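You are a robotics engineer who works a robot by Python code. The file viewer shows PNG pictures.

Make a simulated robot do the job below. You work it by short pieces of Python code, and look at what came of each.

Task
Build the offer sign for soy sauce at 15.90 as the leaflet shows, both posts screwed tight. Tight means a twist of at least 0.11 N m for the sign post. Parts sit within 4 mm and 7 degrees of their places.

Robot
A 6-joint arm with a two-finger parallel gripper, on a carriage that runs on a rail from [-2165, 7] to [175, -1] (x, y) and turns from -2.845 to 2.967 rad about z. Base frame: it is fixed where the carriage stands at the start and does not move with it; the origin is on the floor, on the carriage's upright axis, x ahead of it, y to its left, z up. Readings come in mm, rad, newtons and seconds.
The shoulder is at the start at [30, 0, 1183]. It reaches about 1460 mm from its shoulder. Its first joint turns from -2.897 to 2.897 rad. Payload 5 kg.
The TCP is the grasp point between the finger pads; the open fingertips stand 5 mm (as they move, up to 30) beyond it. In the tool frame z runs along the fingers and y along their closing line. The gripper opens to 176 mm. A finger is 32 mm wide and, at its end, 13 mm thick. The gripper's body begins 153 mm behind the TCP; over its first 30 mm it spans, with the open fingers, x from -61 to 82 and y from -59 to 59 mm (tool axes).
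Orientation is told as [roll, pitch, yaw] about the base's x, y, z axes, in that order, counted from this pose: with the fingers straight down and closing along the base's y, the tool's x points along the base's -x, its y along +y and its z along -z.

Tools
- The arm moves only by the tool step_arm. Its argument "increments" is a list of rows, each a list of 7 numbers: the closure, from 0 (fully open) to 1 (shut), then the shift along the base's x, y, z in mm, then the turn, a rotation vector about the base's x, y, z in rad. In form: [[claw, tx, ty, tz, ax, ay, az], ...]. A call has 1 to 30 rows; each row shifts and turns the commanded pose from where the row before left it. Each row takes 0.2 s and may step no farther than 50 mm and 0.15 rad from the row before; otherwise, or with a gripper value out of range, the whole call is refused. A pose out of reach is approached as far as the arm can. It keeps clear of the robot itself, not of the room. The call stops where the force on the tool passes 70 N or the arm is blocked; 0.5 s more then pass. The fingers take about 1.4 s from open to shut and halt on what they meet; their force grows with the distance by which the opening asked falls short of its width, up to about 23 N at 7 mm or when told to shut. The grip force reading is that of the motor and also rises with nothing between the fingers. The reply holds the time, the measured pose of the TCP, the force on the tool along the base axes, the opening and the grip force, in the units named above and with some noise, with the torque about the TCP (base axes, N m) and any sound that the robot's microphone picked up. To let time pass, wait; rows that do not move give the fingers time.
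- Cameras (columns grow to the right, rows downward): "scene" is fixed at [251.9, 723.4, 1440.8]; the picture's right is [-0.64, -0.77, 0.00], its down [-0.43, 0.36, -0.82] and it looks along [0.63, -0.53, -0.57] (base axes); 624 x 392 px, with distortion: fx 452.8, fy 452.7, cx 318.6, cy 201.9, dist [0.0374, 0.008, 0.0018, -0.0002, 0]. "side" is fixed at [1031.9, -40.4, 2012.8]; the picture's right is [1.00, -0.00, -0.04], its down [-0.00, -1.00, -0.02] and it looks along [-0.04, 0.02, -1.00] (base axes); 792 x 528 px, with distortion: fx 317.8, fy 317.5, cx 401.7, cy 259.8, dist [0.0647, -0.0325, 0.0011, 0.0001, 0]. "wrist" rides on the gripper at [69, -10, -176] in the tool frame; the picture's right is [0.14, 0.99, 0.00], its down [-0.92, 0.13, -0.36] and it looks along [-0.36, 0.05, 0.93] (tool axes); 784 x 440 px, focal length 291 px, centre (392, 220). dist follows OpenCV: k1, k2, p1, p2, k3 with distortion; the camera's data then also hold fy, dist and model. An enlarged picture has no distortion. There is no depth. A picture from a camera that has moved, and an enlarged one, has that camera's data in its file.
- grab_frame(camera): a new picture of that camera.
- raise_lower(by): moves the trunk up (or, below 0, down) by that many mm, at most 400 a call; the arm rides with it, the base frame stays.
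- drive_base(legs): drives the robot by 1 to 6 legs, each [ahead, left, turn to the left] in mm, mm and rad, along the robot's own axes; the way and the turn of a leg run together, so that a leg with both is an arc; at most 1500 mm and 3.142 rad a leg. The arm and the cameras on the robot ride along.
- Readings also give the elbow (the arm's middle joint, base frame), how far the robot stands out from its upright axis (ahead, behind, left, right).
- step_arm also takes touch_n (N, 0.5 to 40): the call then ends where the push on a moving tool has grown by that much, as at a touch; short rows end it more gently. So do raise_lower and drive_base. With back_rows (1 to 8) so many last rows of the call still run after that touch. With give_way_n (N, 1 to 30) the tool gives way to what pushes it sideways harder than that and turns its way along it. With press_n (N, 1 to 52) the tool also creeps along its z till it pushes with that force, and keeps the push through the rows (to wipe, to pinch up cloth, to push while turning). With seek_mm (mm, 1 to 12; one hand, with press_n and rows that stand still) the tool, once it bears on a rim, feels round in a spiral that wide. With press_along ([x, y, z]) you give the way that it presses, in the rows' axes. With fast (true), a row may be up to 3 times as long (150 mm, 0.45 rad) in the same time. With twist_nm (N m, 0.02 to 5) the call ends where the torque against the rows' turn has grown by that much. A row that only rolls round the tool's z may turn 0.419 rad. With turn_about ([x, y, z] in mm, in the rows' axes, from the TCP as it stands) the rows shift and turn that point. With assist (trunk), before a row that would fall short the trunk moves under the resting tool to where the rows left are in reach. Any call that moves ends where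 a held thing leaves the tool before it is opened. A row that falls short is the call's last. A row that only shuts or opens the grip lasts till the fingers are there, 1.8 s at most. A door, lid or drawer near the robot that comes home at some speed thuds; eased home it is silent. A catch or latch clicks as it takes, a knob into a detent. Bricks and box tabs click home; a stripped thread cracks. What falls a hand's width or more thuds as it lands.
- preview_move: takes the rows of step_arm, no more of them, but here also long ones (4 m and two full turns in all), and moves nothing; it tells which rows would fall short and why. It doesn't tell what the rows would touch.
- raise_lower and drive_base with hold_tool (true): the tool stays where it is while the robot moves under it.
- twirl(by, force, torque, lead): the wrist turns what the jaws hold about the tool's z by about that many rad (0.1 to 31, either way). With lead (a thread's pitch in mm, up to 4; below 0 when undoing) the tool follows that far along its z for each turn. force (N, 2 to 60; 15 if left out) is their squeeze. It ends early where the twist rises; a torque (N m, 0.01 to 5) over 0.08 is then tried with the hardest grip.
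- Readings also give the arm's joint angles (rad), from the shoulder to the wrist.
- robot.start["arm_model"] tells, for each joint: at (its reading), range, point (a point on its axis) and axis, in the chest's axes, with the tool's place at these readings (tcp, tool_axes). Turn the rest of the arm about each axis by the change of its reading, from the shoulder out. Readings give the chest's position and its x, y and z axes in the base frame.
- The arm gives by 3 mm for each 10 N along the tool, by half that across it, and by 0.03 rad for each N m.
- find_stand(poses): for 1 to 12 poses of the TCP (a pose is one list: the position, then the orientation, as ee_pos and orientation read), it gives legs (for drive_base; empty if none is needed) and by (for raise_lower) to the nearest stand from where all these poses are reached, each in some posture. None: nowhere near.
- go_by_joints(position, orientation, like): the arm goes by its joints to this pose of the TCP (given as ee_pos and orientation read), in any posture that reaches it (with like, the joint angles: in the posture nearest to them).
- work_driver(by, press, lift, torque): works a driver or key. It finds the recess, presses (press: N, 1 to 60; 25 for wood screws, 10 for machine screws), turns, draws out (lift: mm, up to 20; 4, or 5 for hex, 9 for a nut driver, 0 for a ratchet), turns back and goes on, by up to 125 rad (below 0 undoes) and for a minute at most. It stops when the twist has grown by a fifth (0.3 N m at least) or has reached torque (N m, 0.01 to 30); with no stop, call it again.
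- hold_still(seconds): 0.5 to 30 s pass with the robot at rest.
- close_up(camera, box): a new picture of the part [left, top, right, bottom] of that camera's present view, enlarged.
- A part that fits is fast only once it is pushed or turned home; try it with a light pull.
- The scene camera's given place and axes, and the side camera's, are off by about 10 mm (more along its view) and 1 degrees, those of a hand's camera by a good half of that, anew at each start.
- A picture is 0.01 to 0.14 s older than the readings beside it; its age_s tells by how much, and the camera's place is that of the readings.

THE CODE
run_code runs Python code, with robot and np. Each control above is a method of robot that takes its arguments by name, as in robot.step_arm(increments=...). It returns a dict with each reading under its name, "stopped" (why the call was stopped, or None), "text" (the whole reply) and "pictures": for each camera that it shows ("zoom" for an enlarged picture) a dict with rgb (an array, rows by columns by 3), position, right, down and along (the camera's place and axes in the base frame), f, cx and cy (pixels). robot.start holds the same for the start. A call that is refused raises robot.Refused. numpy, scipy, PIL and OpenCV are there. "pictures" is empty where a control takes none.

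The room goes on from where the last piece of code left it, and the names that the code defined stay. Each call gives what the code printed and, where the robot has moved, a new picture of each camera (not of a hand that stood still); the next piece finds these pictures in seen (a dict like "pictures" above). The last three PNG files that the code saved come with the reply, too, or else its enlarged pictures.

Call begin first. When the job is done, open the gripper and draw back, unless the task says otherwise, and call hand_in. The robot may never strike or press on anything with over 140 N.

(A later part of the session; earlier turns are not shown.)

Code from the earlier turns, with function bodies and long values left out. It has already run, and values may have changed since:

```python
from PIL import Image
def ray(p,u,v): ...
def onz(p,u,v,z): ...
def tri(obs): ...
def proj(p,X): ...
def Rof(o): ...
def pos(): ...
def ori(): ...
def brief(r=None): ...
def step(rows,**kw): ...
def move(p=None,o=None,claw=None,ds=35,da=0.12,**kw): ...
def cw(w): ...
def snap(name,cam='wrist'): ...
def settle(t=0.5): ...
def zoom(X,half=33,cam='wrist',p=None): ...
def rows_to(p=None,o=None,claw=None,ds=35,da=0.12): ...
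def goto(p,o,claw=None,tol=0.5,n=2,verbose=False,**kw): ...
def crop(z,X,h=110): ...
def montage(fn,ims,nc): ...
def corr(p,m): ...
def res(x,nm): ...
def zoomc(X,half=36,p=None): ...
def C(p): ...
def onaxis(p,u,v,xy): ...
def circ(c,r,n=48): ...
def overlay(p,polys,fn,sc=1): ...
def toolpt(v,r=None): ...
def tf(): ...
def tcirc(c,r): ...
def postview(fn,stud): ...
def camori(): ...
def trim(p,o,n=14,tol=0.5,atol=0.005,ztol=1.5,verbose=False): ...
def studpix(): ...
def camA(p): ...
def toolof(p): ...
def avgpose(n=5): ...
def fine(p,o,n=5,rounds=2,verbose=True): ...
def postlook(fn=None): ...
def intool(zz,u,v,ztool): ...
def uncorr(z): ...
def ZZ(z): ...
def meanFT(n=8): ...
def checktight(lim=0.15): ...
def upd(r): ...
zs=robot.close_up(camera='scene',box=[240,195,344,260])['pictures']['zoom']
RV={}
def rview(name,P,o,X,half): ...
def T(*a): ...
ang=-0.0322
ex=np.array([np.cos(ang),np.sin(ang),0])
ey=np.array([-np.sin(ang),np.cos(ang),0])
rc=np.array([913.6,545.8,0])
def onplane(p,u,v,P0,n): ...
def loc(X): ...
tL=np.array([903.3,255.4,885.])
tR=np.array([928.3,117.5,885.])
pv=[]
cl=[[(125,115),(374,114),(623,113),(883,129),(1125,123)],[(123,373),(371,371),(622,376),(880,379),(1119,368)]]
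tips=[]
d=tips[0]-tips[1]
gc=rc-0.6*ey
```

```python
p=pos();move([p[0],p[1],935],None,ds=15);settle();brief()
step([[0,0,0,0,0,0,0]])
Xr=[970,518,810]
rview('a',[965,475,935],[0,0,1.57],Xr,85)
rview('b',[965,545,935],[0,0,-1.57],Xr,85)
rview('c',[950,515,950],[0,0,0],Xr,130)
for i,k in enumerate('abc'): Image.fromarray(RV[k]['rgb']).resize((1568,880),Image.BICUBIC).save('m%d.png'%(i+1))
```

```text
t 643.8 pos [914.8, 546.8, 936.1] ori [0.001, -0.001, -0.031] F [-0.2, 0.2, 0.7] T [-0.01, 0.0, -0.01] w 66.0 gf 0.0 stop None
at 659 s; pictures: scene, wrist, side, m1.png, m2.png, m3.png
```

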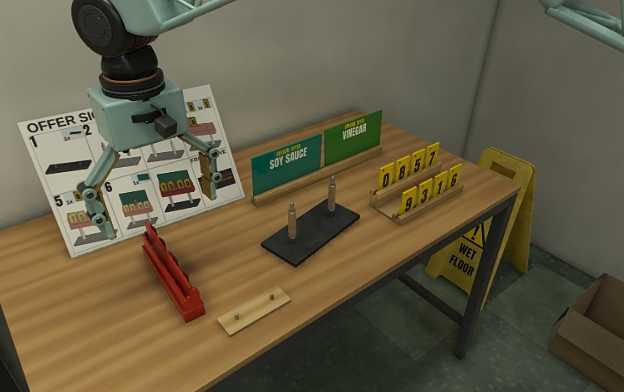

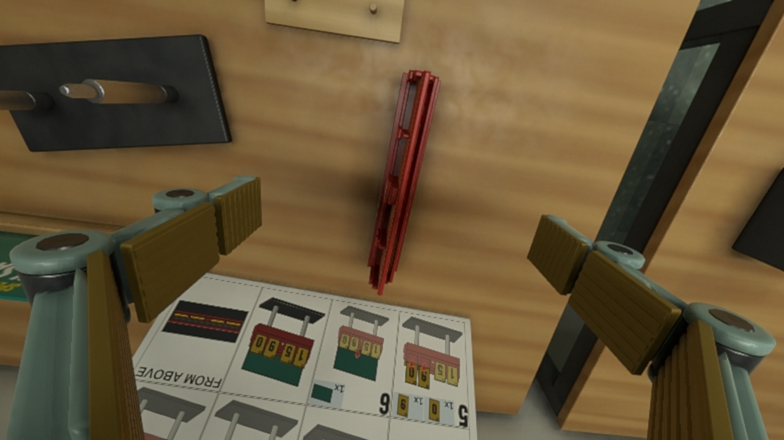

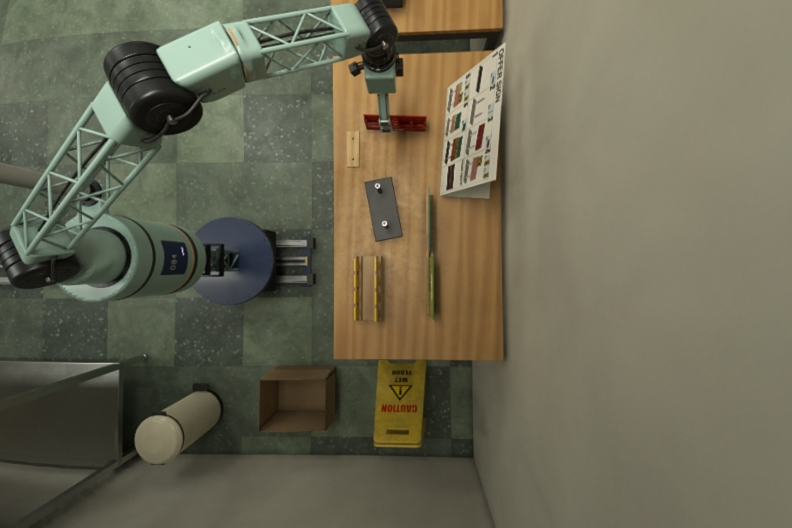

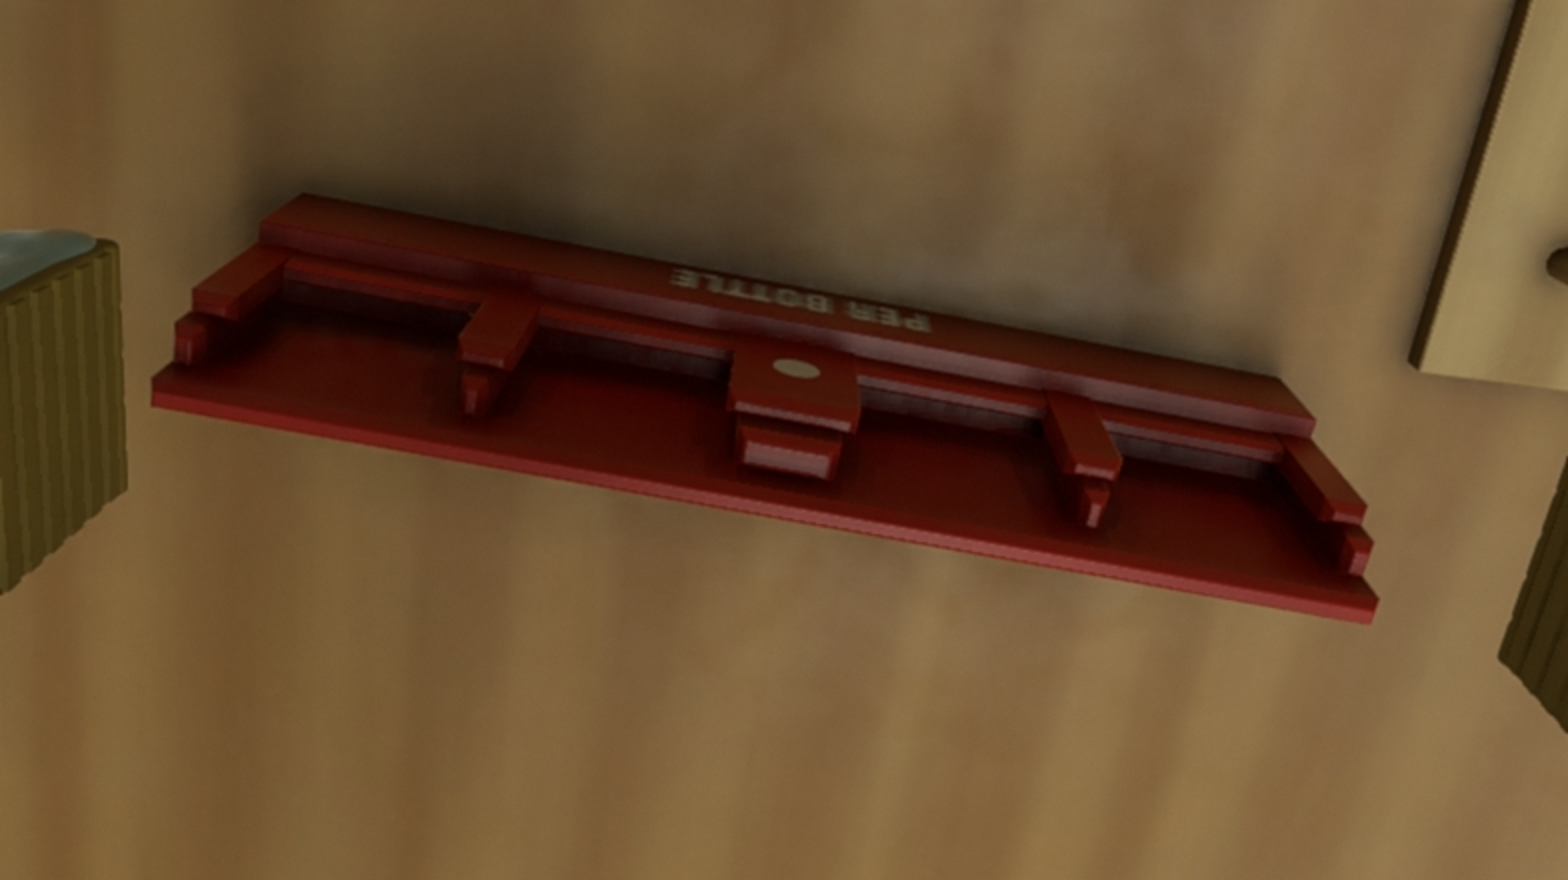

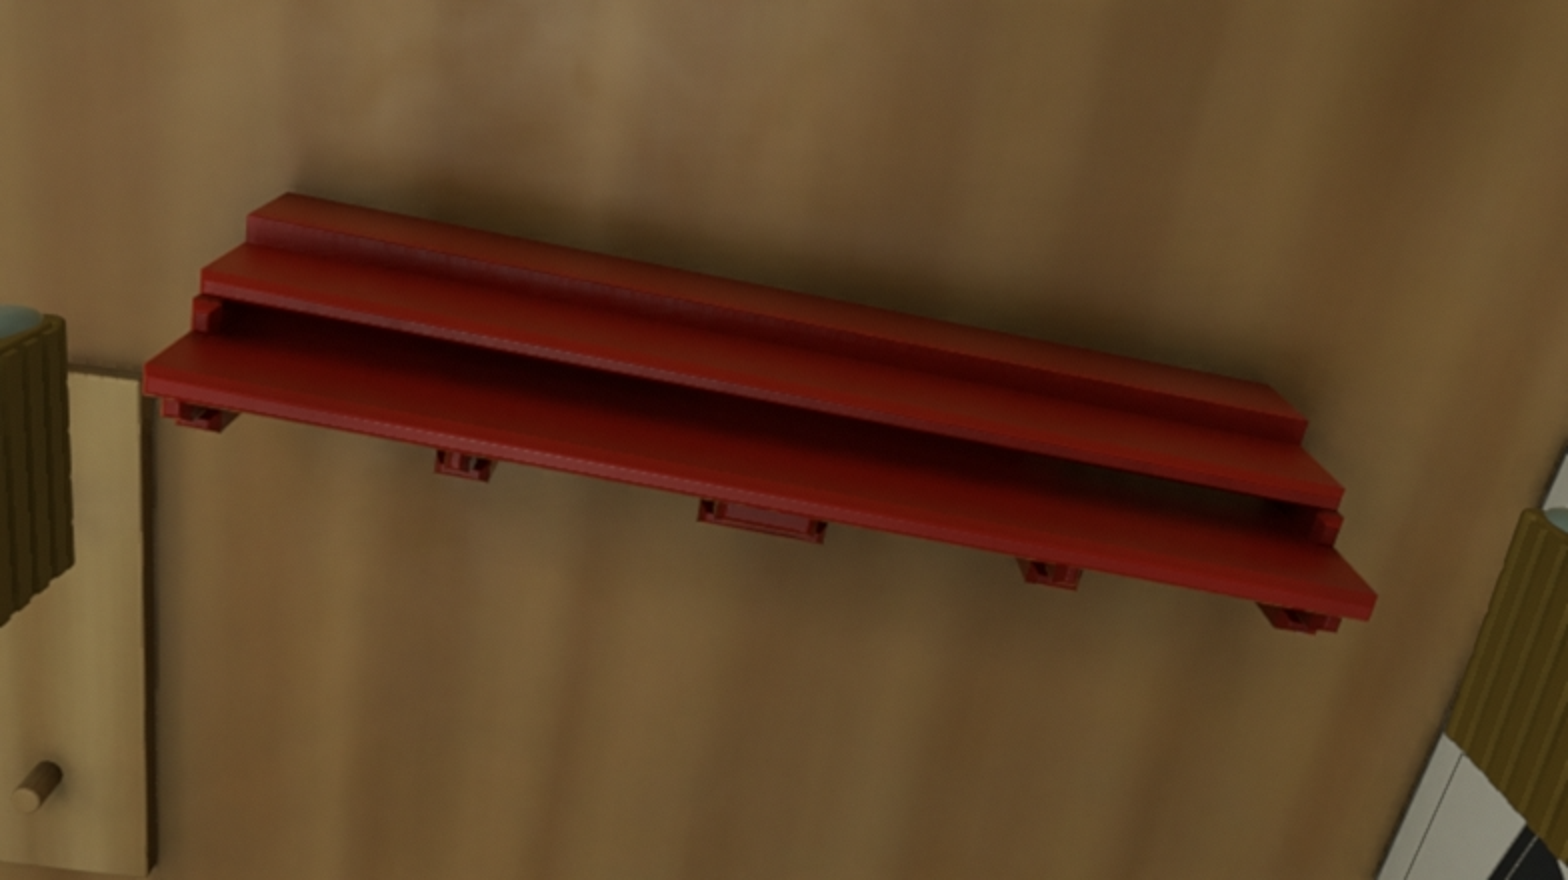

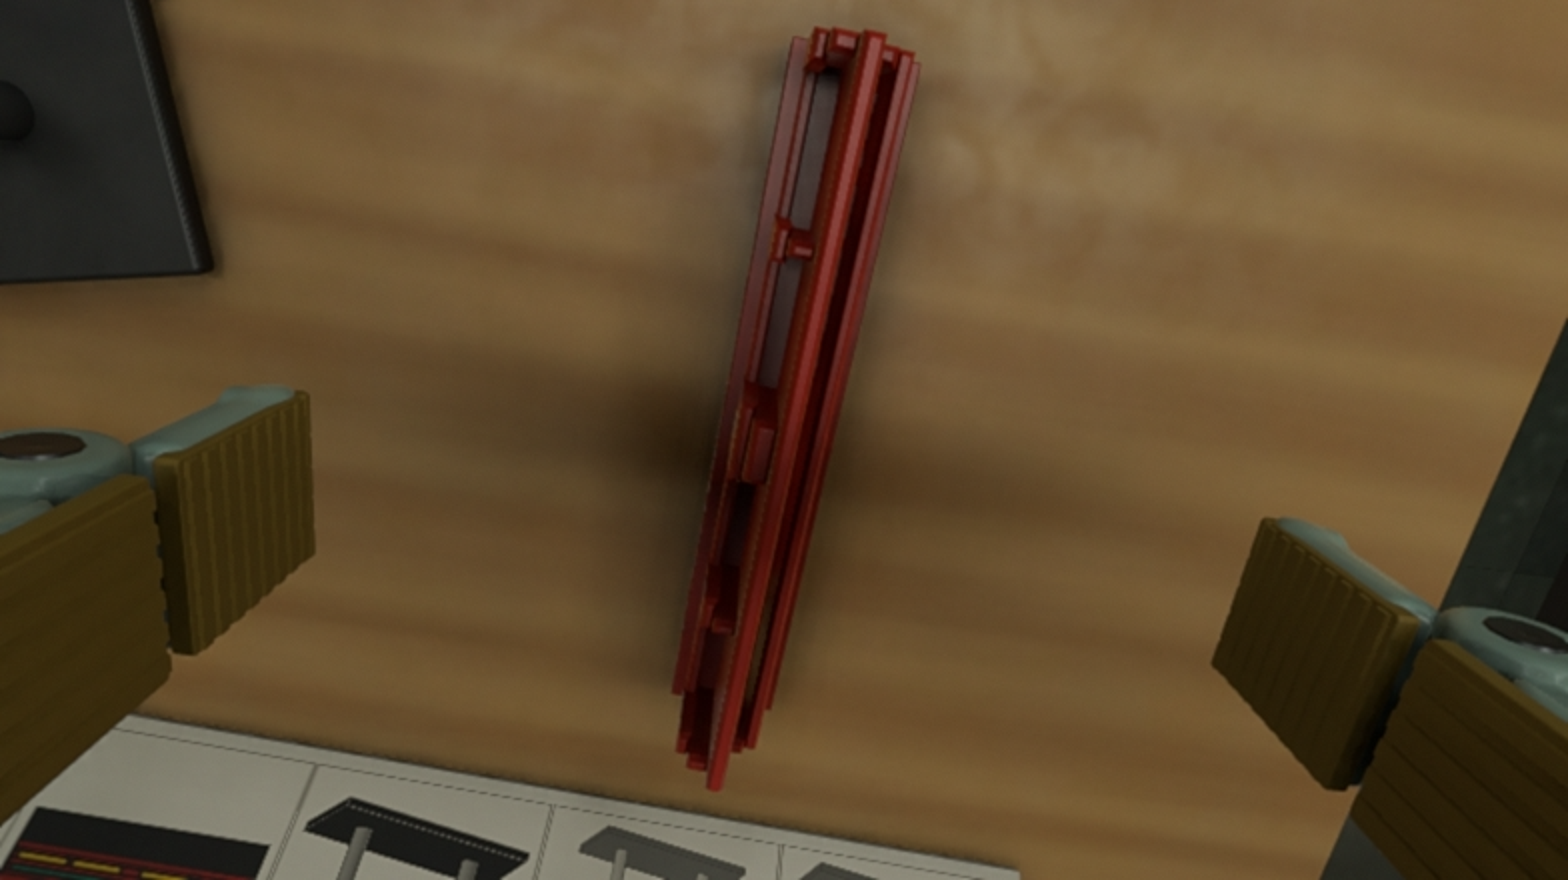

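```python
A,e1=T(('a',153,398),('b',1372,611),('c',715,788));B,e2=T(('a',1374,616),('b',144,385),('c',875,33))
print(A,e1,B,e2,np.linalg.norm(A-B))
ang=np.arctan2(*(A-B)[[1,0]]);ex=np.array([np.cos(ang),np.sin(ang),0]);ey=np.array([-np.sin(ang),np.cos(ang),0])
rc=(A+B)/2;rc[2]=0;gc=rc+0.5*ey;print(ang,rc)
def railpolys(c,ex,ey,z0):
    c=np.array([c[0],c[1],0]);P=lambda a,b,h:c+a*ex+b*ey+np.array([0,0,z0+h])
    return [[P(-116,-20,29),P(116,-20,29),P(116,20,29),P(-116,20,29),P(-116,-20,29)],[P(-116,-0.5,87.5),P(116,-0.5,87.5)]]
goto([gc[0],gc[1],895],[0,0,ang],claw=cw(70),n=0)
fine([gc[0],gc[1],892],[0,0,ang],rounds=1)
z=C(robot.close_up(camera='wrist',box=[150,20,650,380])['pictures']['zoom'])
overlay(z,railpolys(gc,ex,ey,759.4),'m1.png',2);
```

```text
[1085.16  510.34  844.67] [1.74 0.68 1.18] [852.23 524.4  844.99] [1.78 0.9  1.25] 233.35787829737126
-0.06029803777702692 [968.69 517.37   0.  ]
  fine err [ 1.07  0.04 -1.55] [ 3.1  -5.78 -3.83]
at 667 s; pictures: scene, wrist, side, m1.png
```

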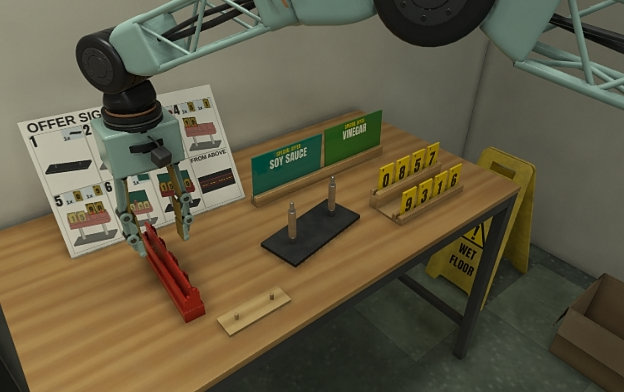

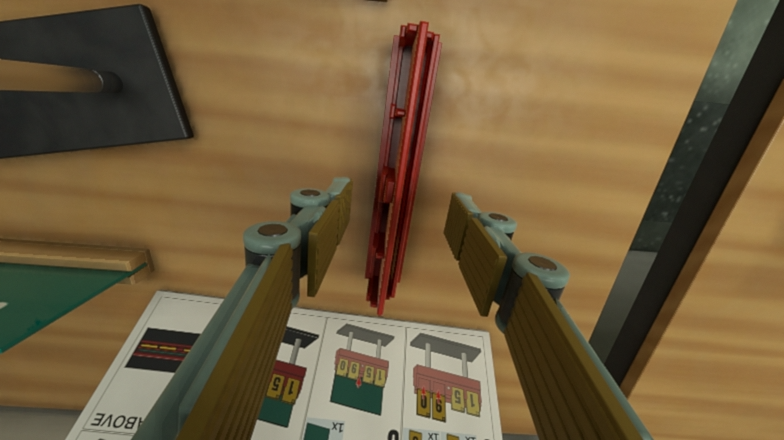

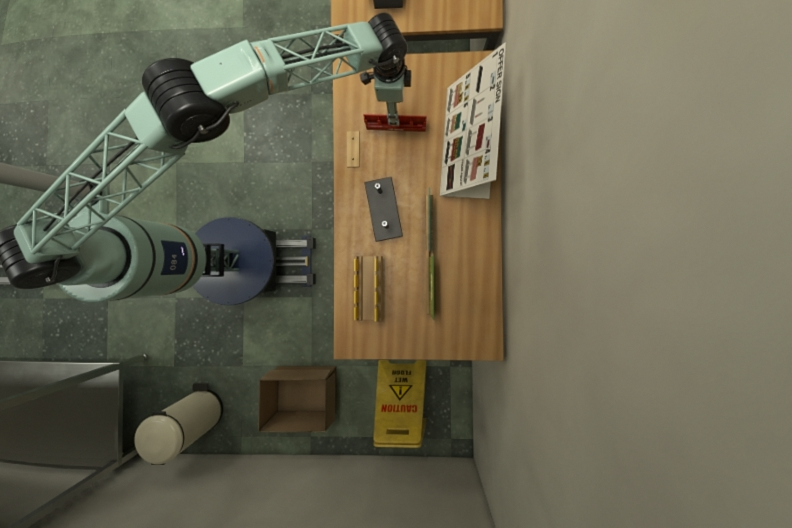

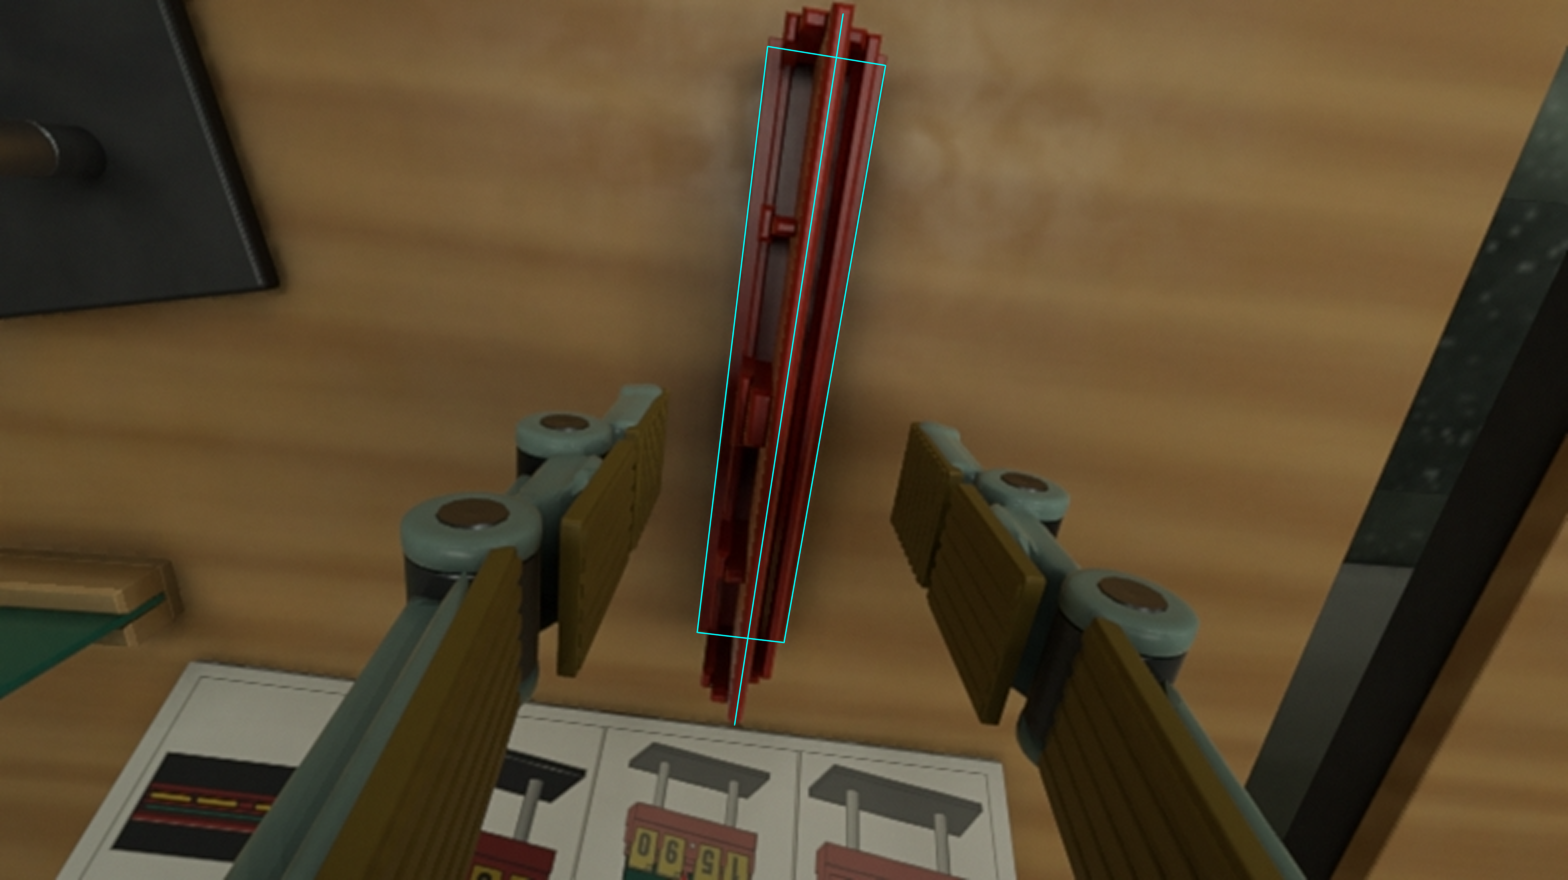

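```python
gc=gc-1.0*ex
r=move([gc[0],gc[1],799],None,ds=10,touch_n=5);brief()
assert not r['stopped']
fine([gc[0],gc[1],797.5],[0,0,ang],rounds=1)
step([[cw(50),0,0,0,0,0,0]]);step([[1,0,0,0,0,0,0]]);settle();brief()
r=step([[1,0,0,4,0,0,0]]*8);f,t=meanFT(6);brief();print(f,t*1000)
zr=robot.close_up(camera='wrist',box=[150,0,650,440])['pictures']['zoom']
Image.fromarray(zr['rgb']).resize((1568,880),Image.BICUBIC).save('m1.png')
zs=robot.close_up(camera='scene',box=[90,190,260,335])['pictures']['zoom']
Image.fromarray(zs['rgb']).save('m2.png')
```

```text
t 670.8 pos [968.3, 518.4, 799.7] ori [0.004, -0.002, -0.055] F [-0.1, 0.1, 0.5] T [-0.02, 0.04, 0.0] w 69.7 gf 0.0 stop None
  fine err [-0.57 -0.22 -2.5 ] [-4.03  1.67 -4.65]
t 678.8 pos [968.8, 519.1, 797.4] ori [-0.002, -0.008, -0.064] F [-0.5, -0.4, 0.7] T [-0.03, 0.03, -0.03] w 40.2 gf 22.3 stop None
t 683.9 pos [966.9, 518.9, 829.7] ori [-0.002, -0.006, -0.064] F [-0.4, 0.4, -2.4] T [-0.02, 0.01, 0.0] w 40.2 gf 22.0 stop None
[ 0.17  0.23 -2.12] [-13.33  10.     6.67]
at 684 s; pictures: scene, wrist, side, m1.png, m2.png
```

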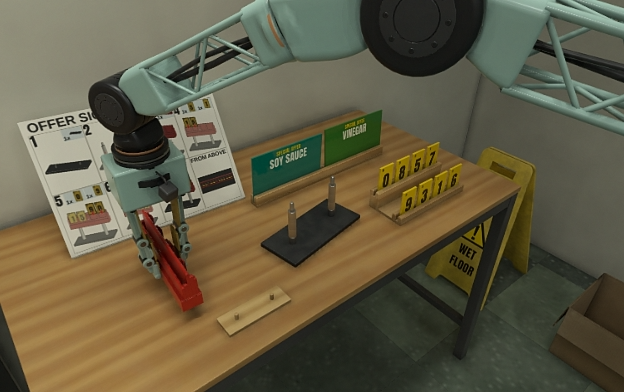

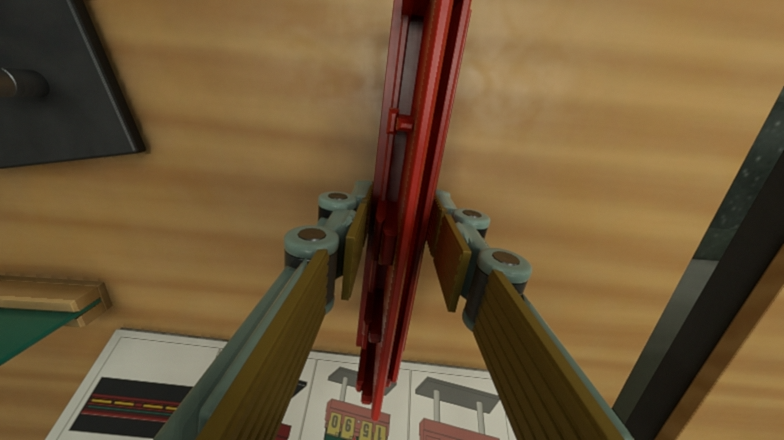

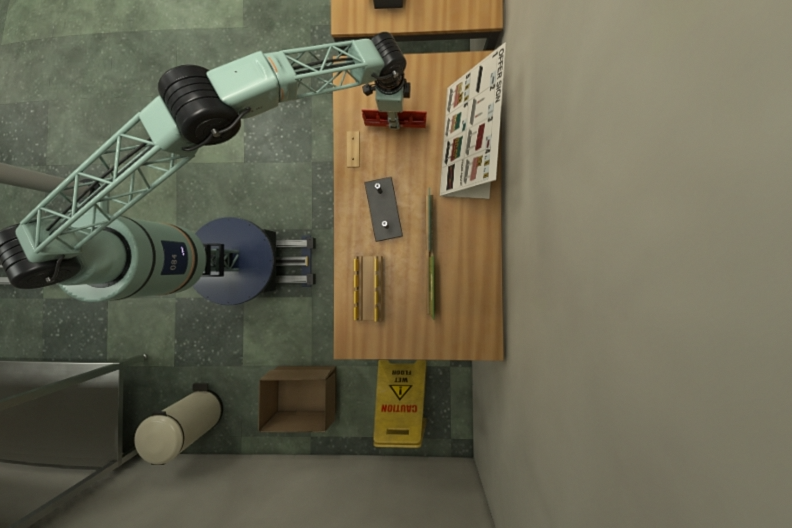

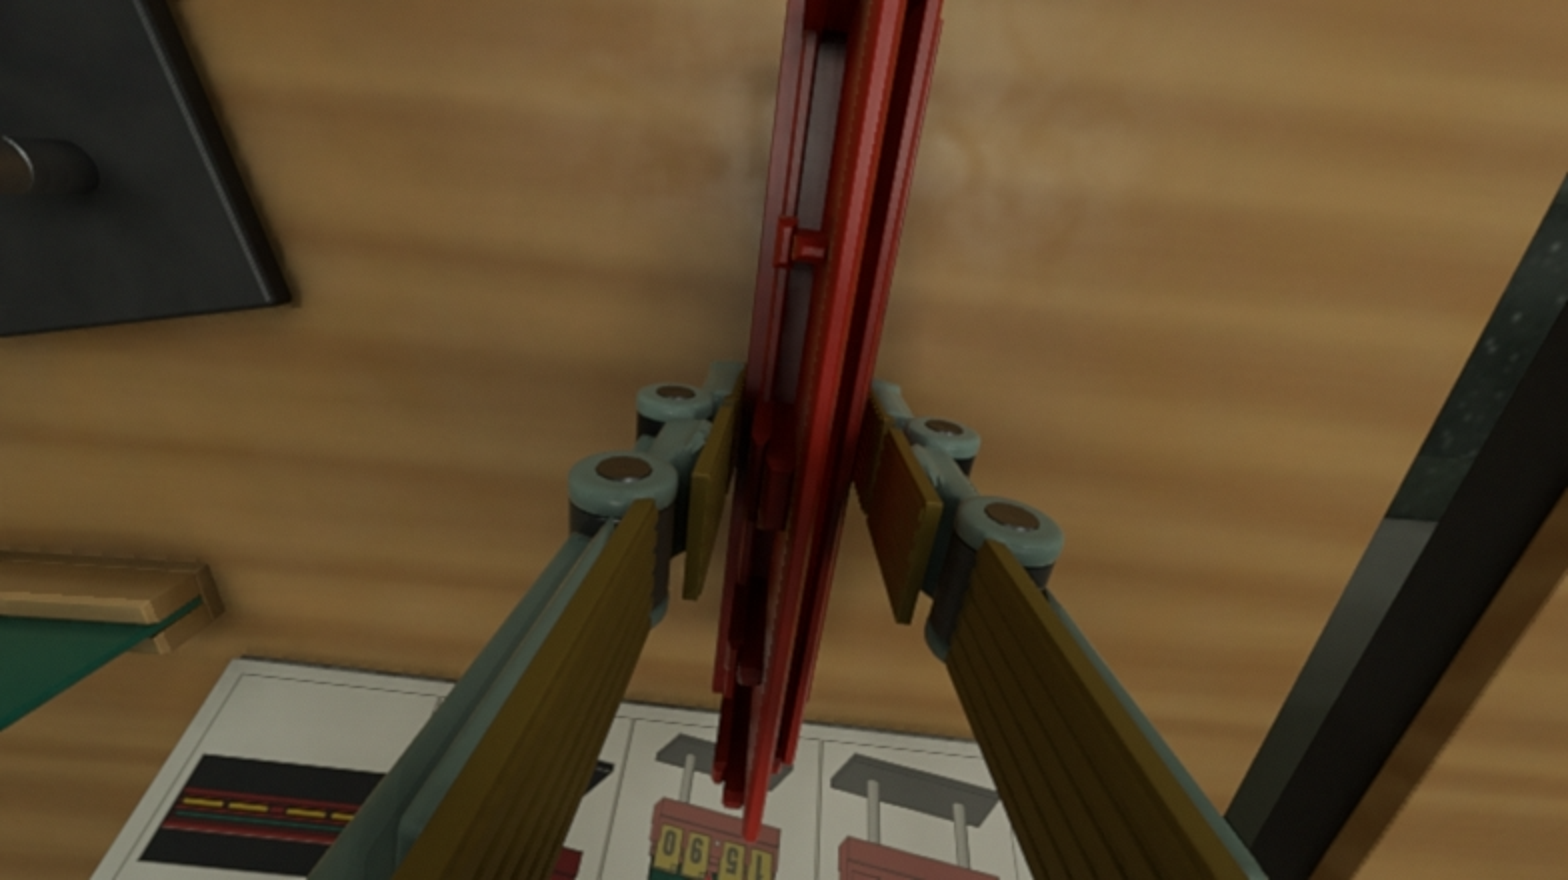

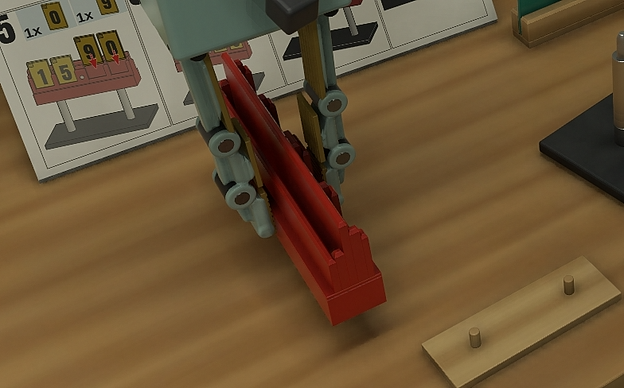

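```python
zz=ZZ(C(zr))
print('divider',intool(zz,811/2-.25,248/2-.25,-39.5),'lip',intool(zz,785/2-.25,243/2-.25,-32),'far mid',intool(zz,751/2-.25,838/2-.25,-49.5))
z2=robot.close_up(camera='wrist',box=[335,85,465,158])['pictures']['zoom'];Image.fromarray(z2['rgb']).save('m3.png');zz2=ZZ(C(z2))
p=pos();move([p[0],p[1],955],None,ds=25)
pc=np.array([915.5,186.9]);pa=1.7485
yawR=pa-np.pi
goto([*pc,955],[0,0,yawR],n=0,ds=25,da=0.08)
goto([*pc,932],[0,0,yawR],n=0)
fine([*pc,932],[0,0,yawR],rounds=2);brief()
zs=robot.close_up(camera='scene',box=[255,135,375,235])['pictures']['zoom']
Image.fromarray(zs['rgb']).resize((1248,776),Image.BICUBIC).save('m1.png')
```

```text
divider [ 62.02  -8.58 -39.5 ] lip [ 61.83 -14.19 -32.  ] far mid [-112.68   -1.34  -49.5 ]
  fine err [1.35 1.13 1.38] [-1.17  3.63  0.67]
  fine err [-0.93 -0.35 -0.68] [-1.27  3.62  0.92]
t 702.3 pos [914.8, 185.9, 932.8] ori [-0.01, 0.001, -1.395] F [-0.6, 0.5, -2.5] T [0.0, 0.01, -0.02] w 40.2 gf 21.7 stop None
at 702 s; pictures: scene, wrist, side, m3.png, m1.png
```

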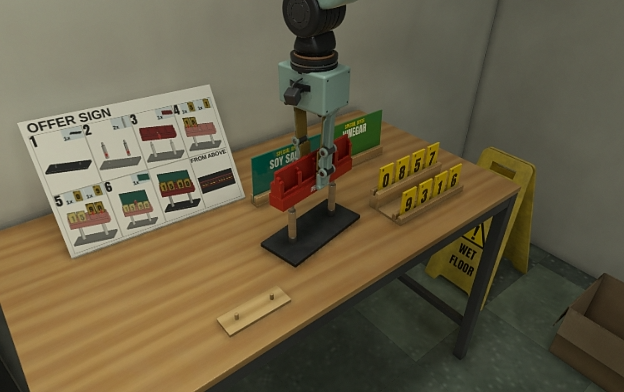

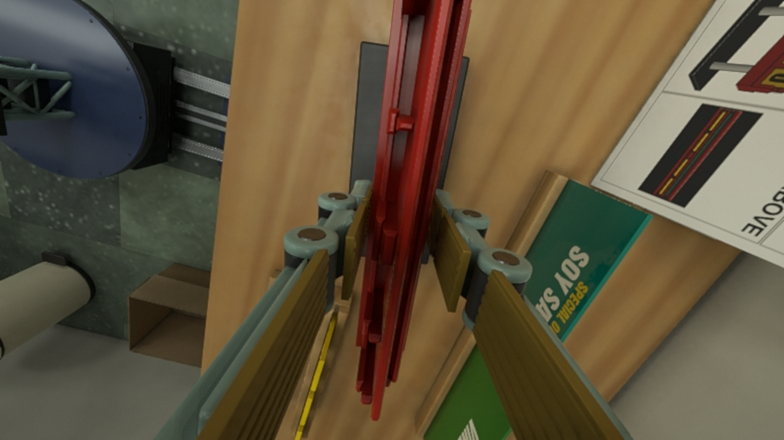

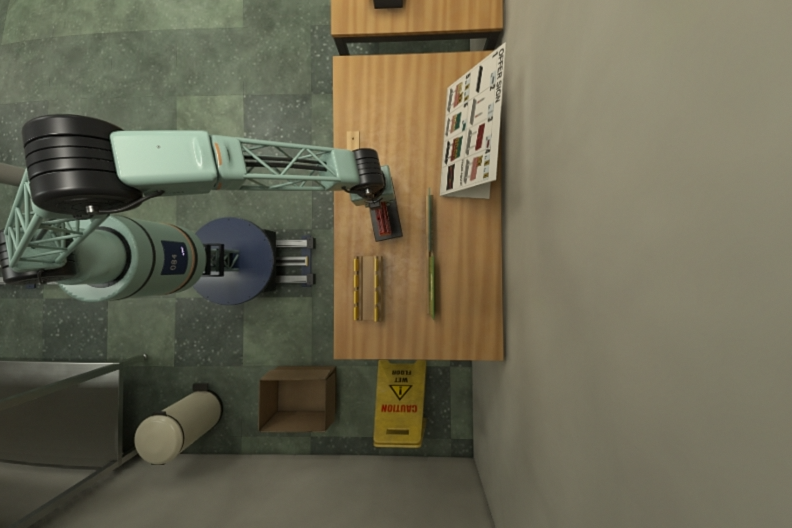

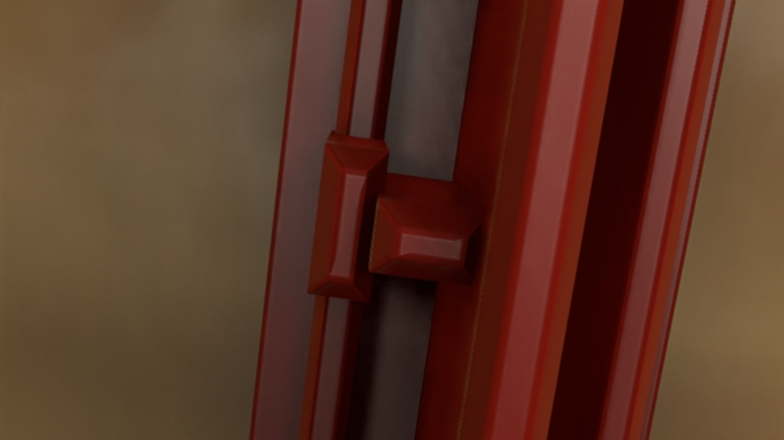

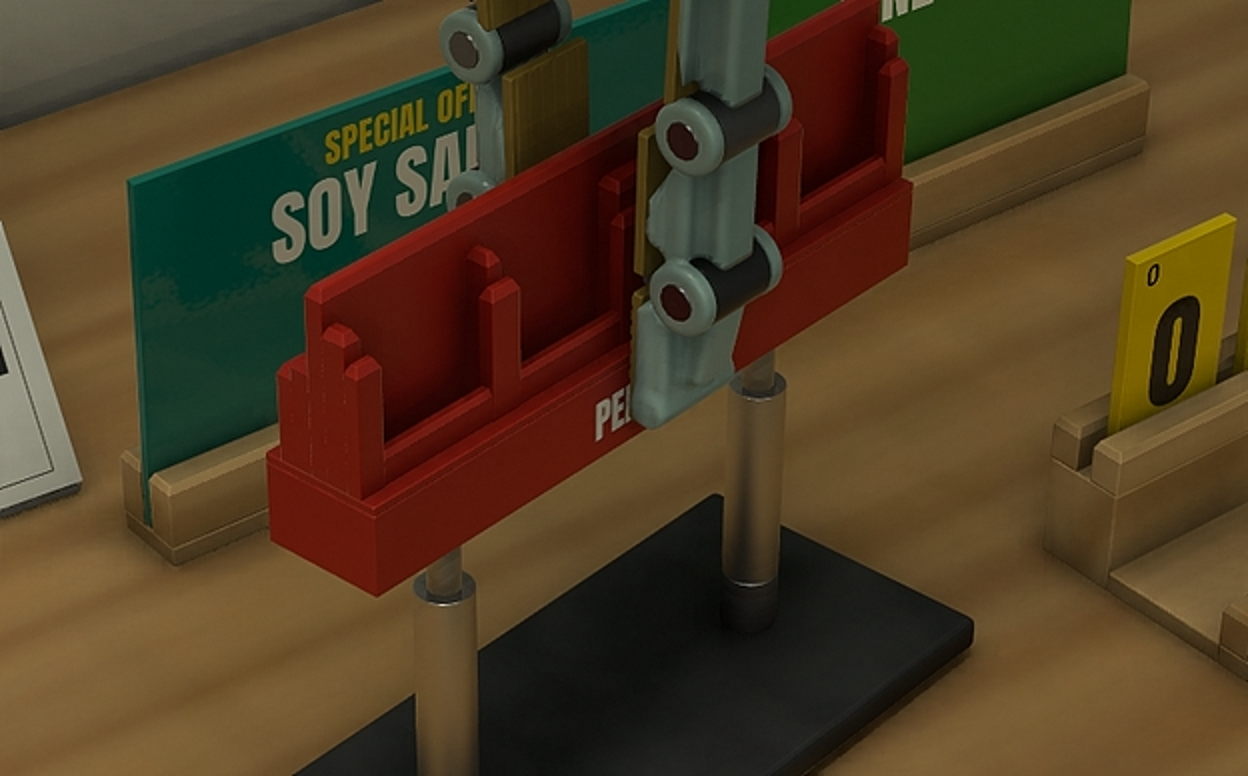

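```python
print(intool(zz2,432,246,-39.5),intool(zz2,347,229,-32))
Rt=Rof([0,0,yawR]);off=Rt@np.array([1.7,-0.7,0])
tg=pc-off[:2];print(tg)
fine([*tg,929],[0,0,yawR],rounds=1)
r=step([[1,0,0,-1.5,0,0,0]]*24,touch_n=5);brief();settle();brief()
zs=robot.close_up(camera='scene',box=[255,135,375,235])['pictures']['zoom']
Image.fromarray(zs['rgb']).resize((1248,776),Image.BICUBIC).save('m1.png')
```

```text
[ 61.26  -7.86 -39.5 ] [ 61.11 -13.96 -32.  ]
[916.49 185.35]
  fine err [ 1.6  -0.98 -3.65] [ 0.01 -8.45  2.09]
t 713.0 pos [918.4, 187.2, 901.7] ori [0.003, 0.001, -1.39] F [0.1, 1.2, -1.6] T [-0.01, 0.0, -0.03] w 40.2 gf 22.1 stop stopped in row 20: the force on the tool changed by as much as was asked; the commanded pose now lies on the row's line, as far along as the tool got
t 713.5 pos [918.4, 187.3, 901.7] ori [0.003, 0.001, -1.39] F [-1.1, 0.7, -2.9] T [0.04, -0.03, -0.04] w 40.2 gf 22.5 stop None
at 714 s; pictures: scene, wrist, side, m1.png
```

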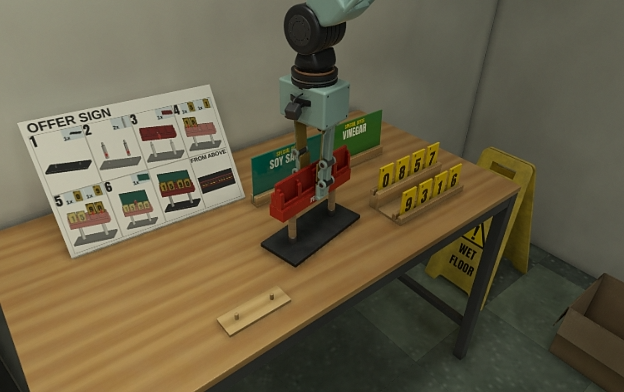

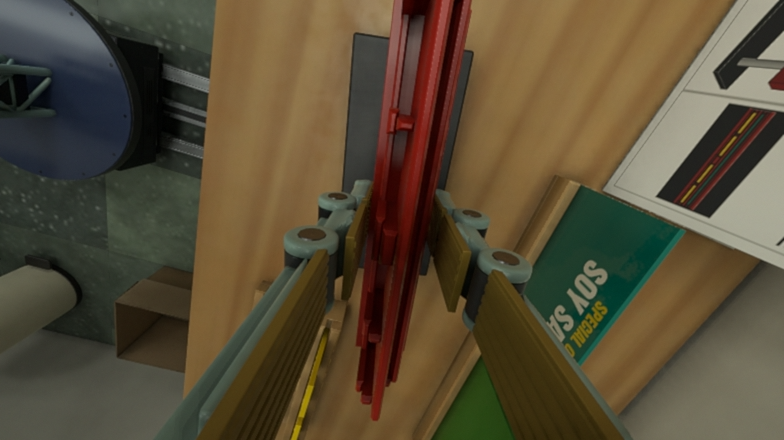

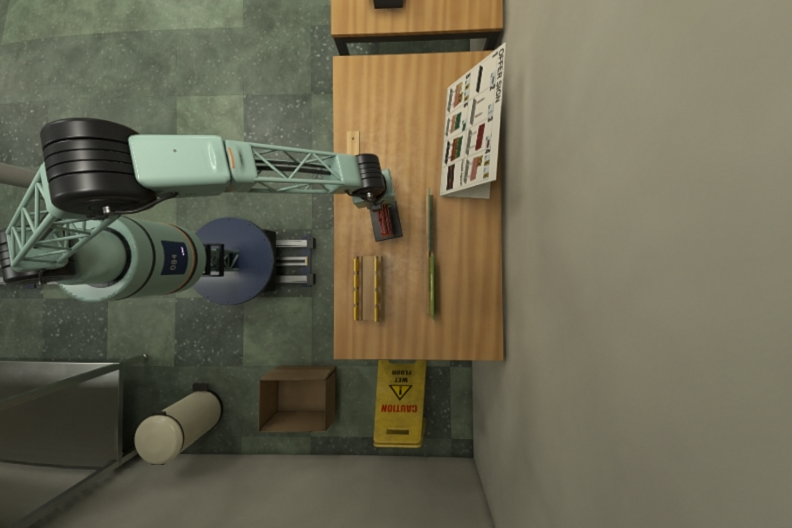

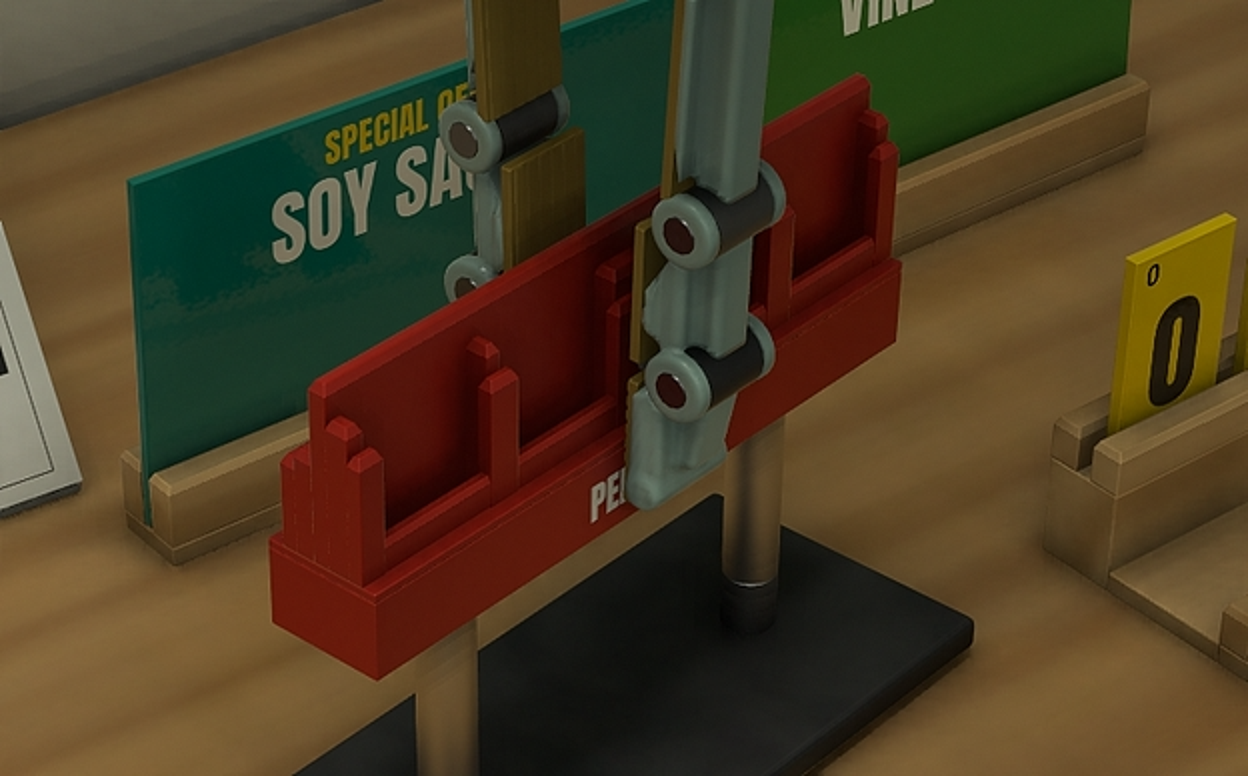

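```python
r=step([[1,0,0,0,0,0,0]]*8,press_n=11);brief()
r=step([[1,0,0,2.0,0,0,0]]);settle();brief()
step([[cw(70),0,0,0,0,0,0]]);settle();brief()
p=pos();move([p[0],p[1],1010],None,ds=15);settle();brief()
step([[0,0,0,0,0,0,0]])
Xs=[915.5,187,915]
rview('a',[880,187,1030],[0,0,0.178],Xs,85)
rview('b',[950,190,1040],[0,0,-1.39],Xs,130)
rview('c',[880,185,1030],[0,-0.6,0.178],Xs,90)
for i,k in enumerate('abc'): Image.fromarray(RV[k]['rgb']).resize((1568,880),Image.BICUBIC).save('m%d.png'%(i+1))
```

```text
t 715.2 pos [918.7, 186.7, 901.1] ori [-0.002, -0.005, -1.391] F [-1.4, 1.0, 8.5] T [-0.16, 0.08, -0.03] w 40.2 gf 22.7 stop None
t 716.1 pos [919.0, 186.7, 901.1] ori [-0.001, -0.006, -1.394] F [-2.5, 0.7, 3.6] T [-0.51, -0.05, -0.09] w 40.2 gf 22.8 stop None
t 718.5 pos [917.5, 187.8, 900.6] ori [-0.001, -0.006, -1.394] F [-0.1, -0.5, 0.0] T [-0.01, -0.01, 0.01] w 70.5 gf 0.0 stop None
t 721.0 pos [917.5, 186.9, 1007.9] ori [-0.001, -0.006, -1.394] F [-0.5, 0.2, -0.1] T [-0.01, -0.02, -0.01] w 70.5 gf 0.1 stop None
  >> out of reach, approached as far as the arm can row 15 (row 15: the arm can't take that pose from this posture; short by 3.0 mm and 0.087 rad)
at 734 s; pictures: scene, wrist, side, m1.png, m2.png, m3.png
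```

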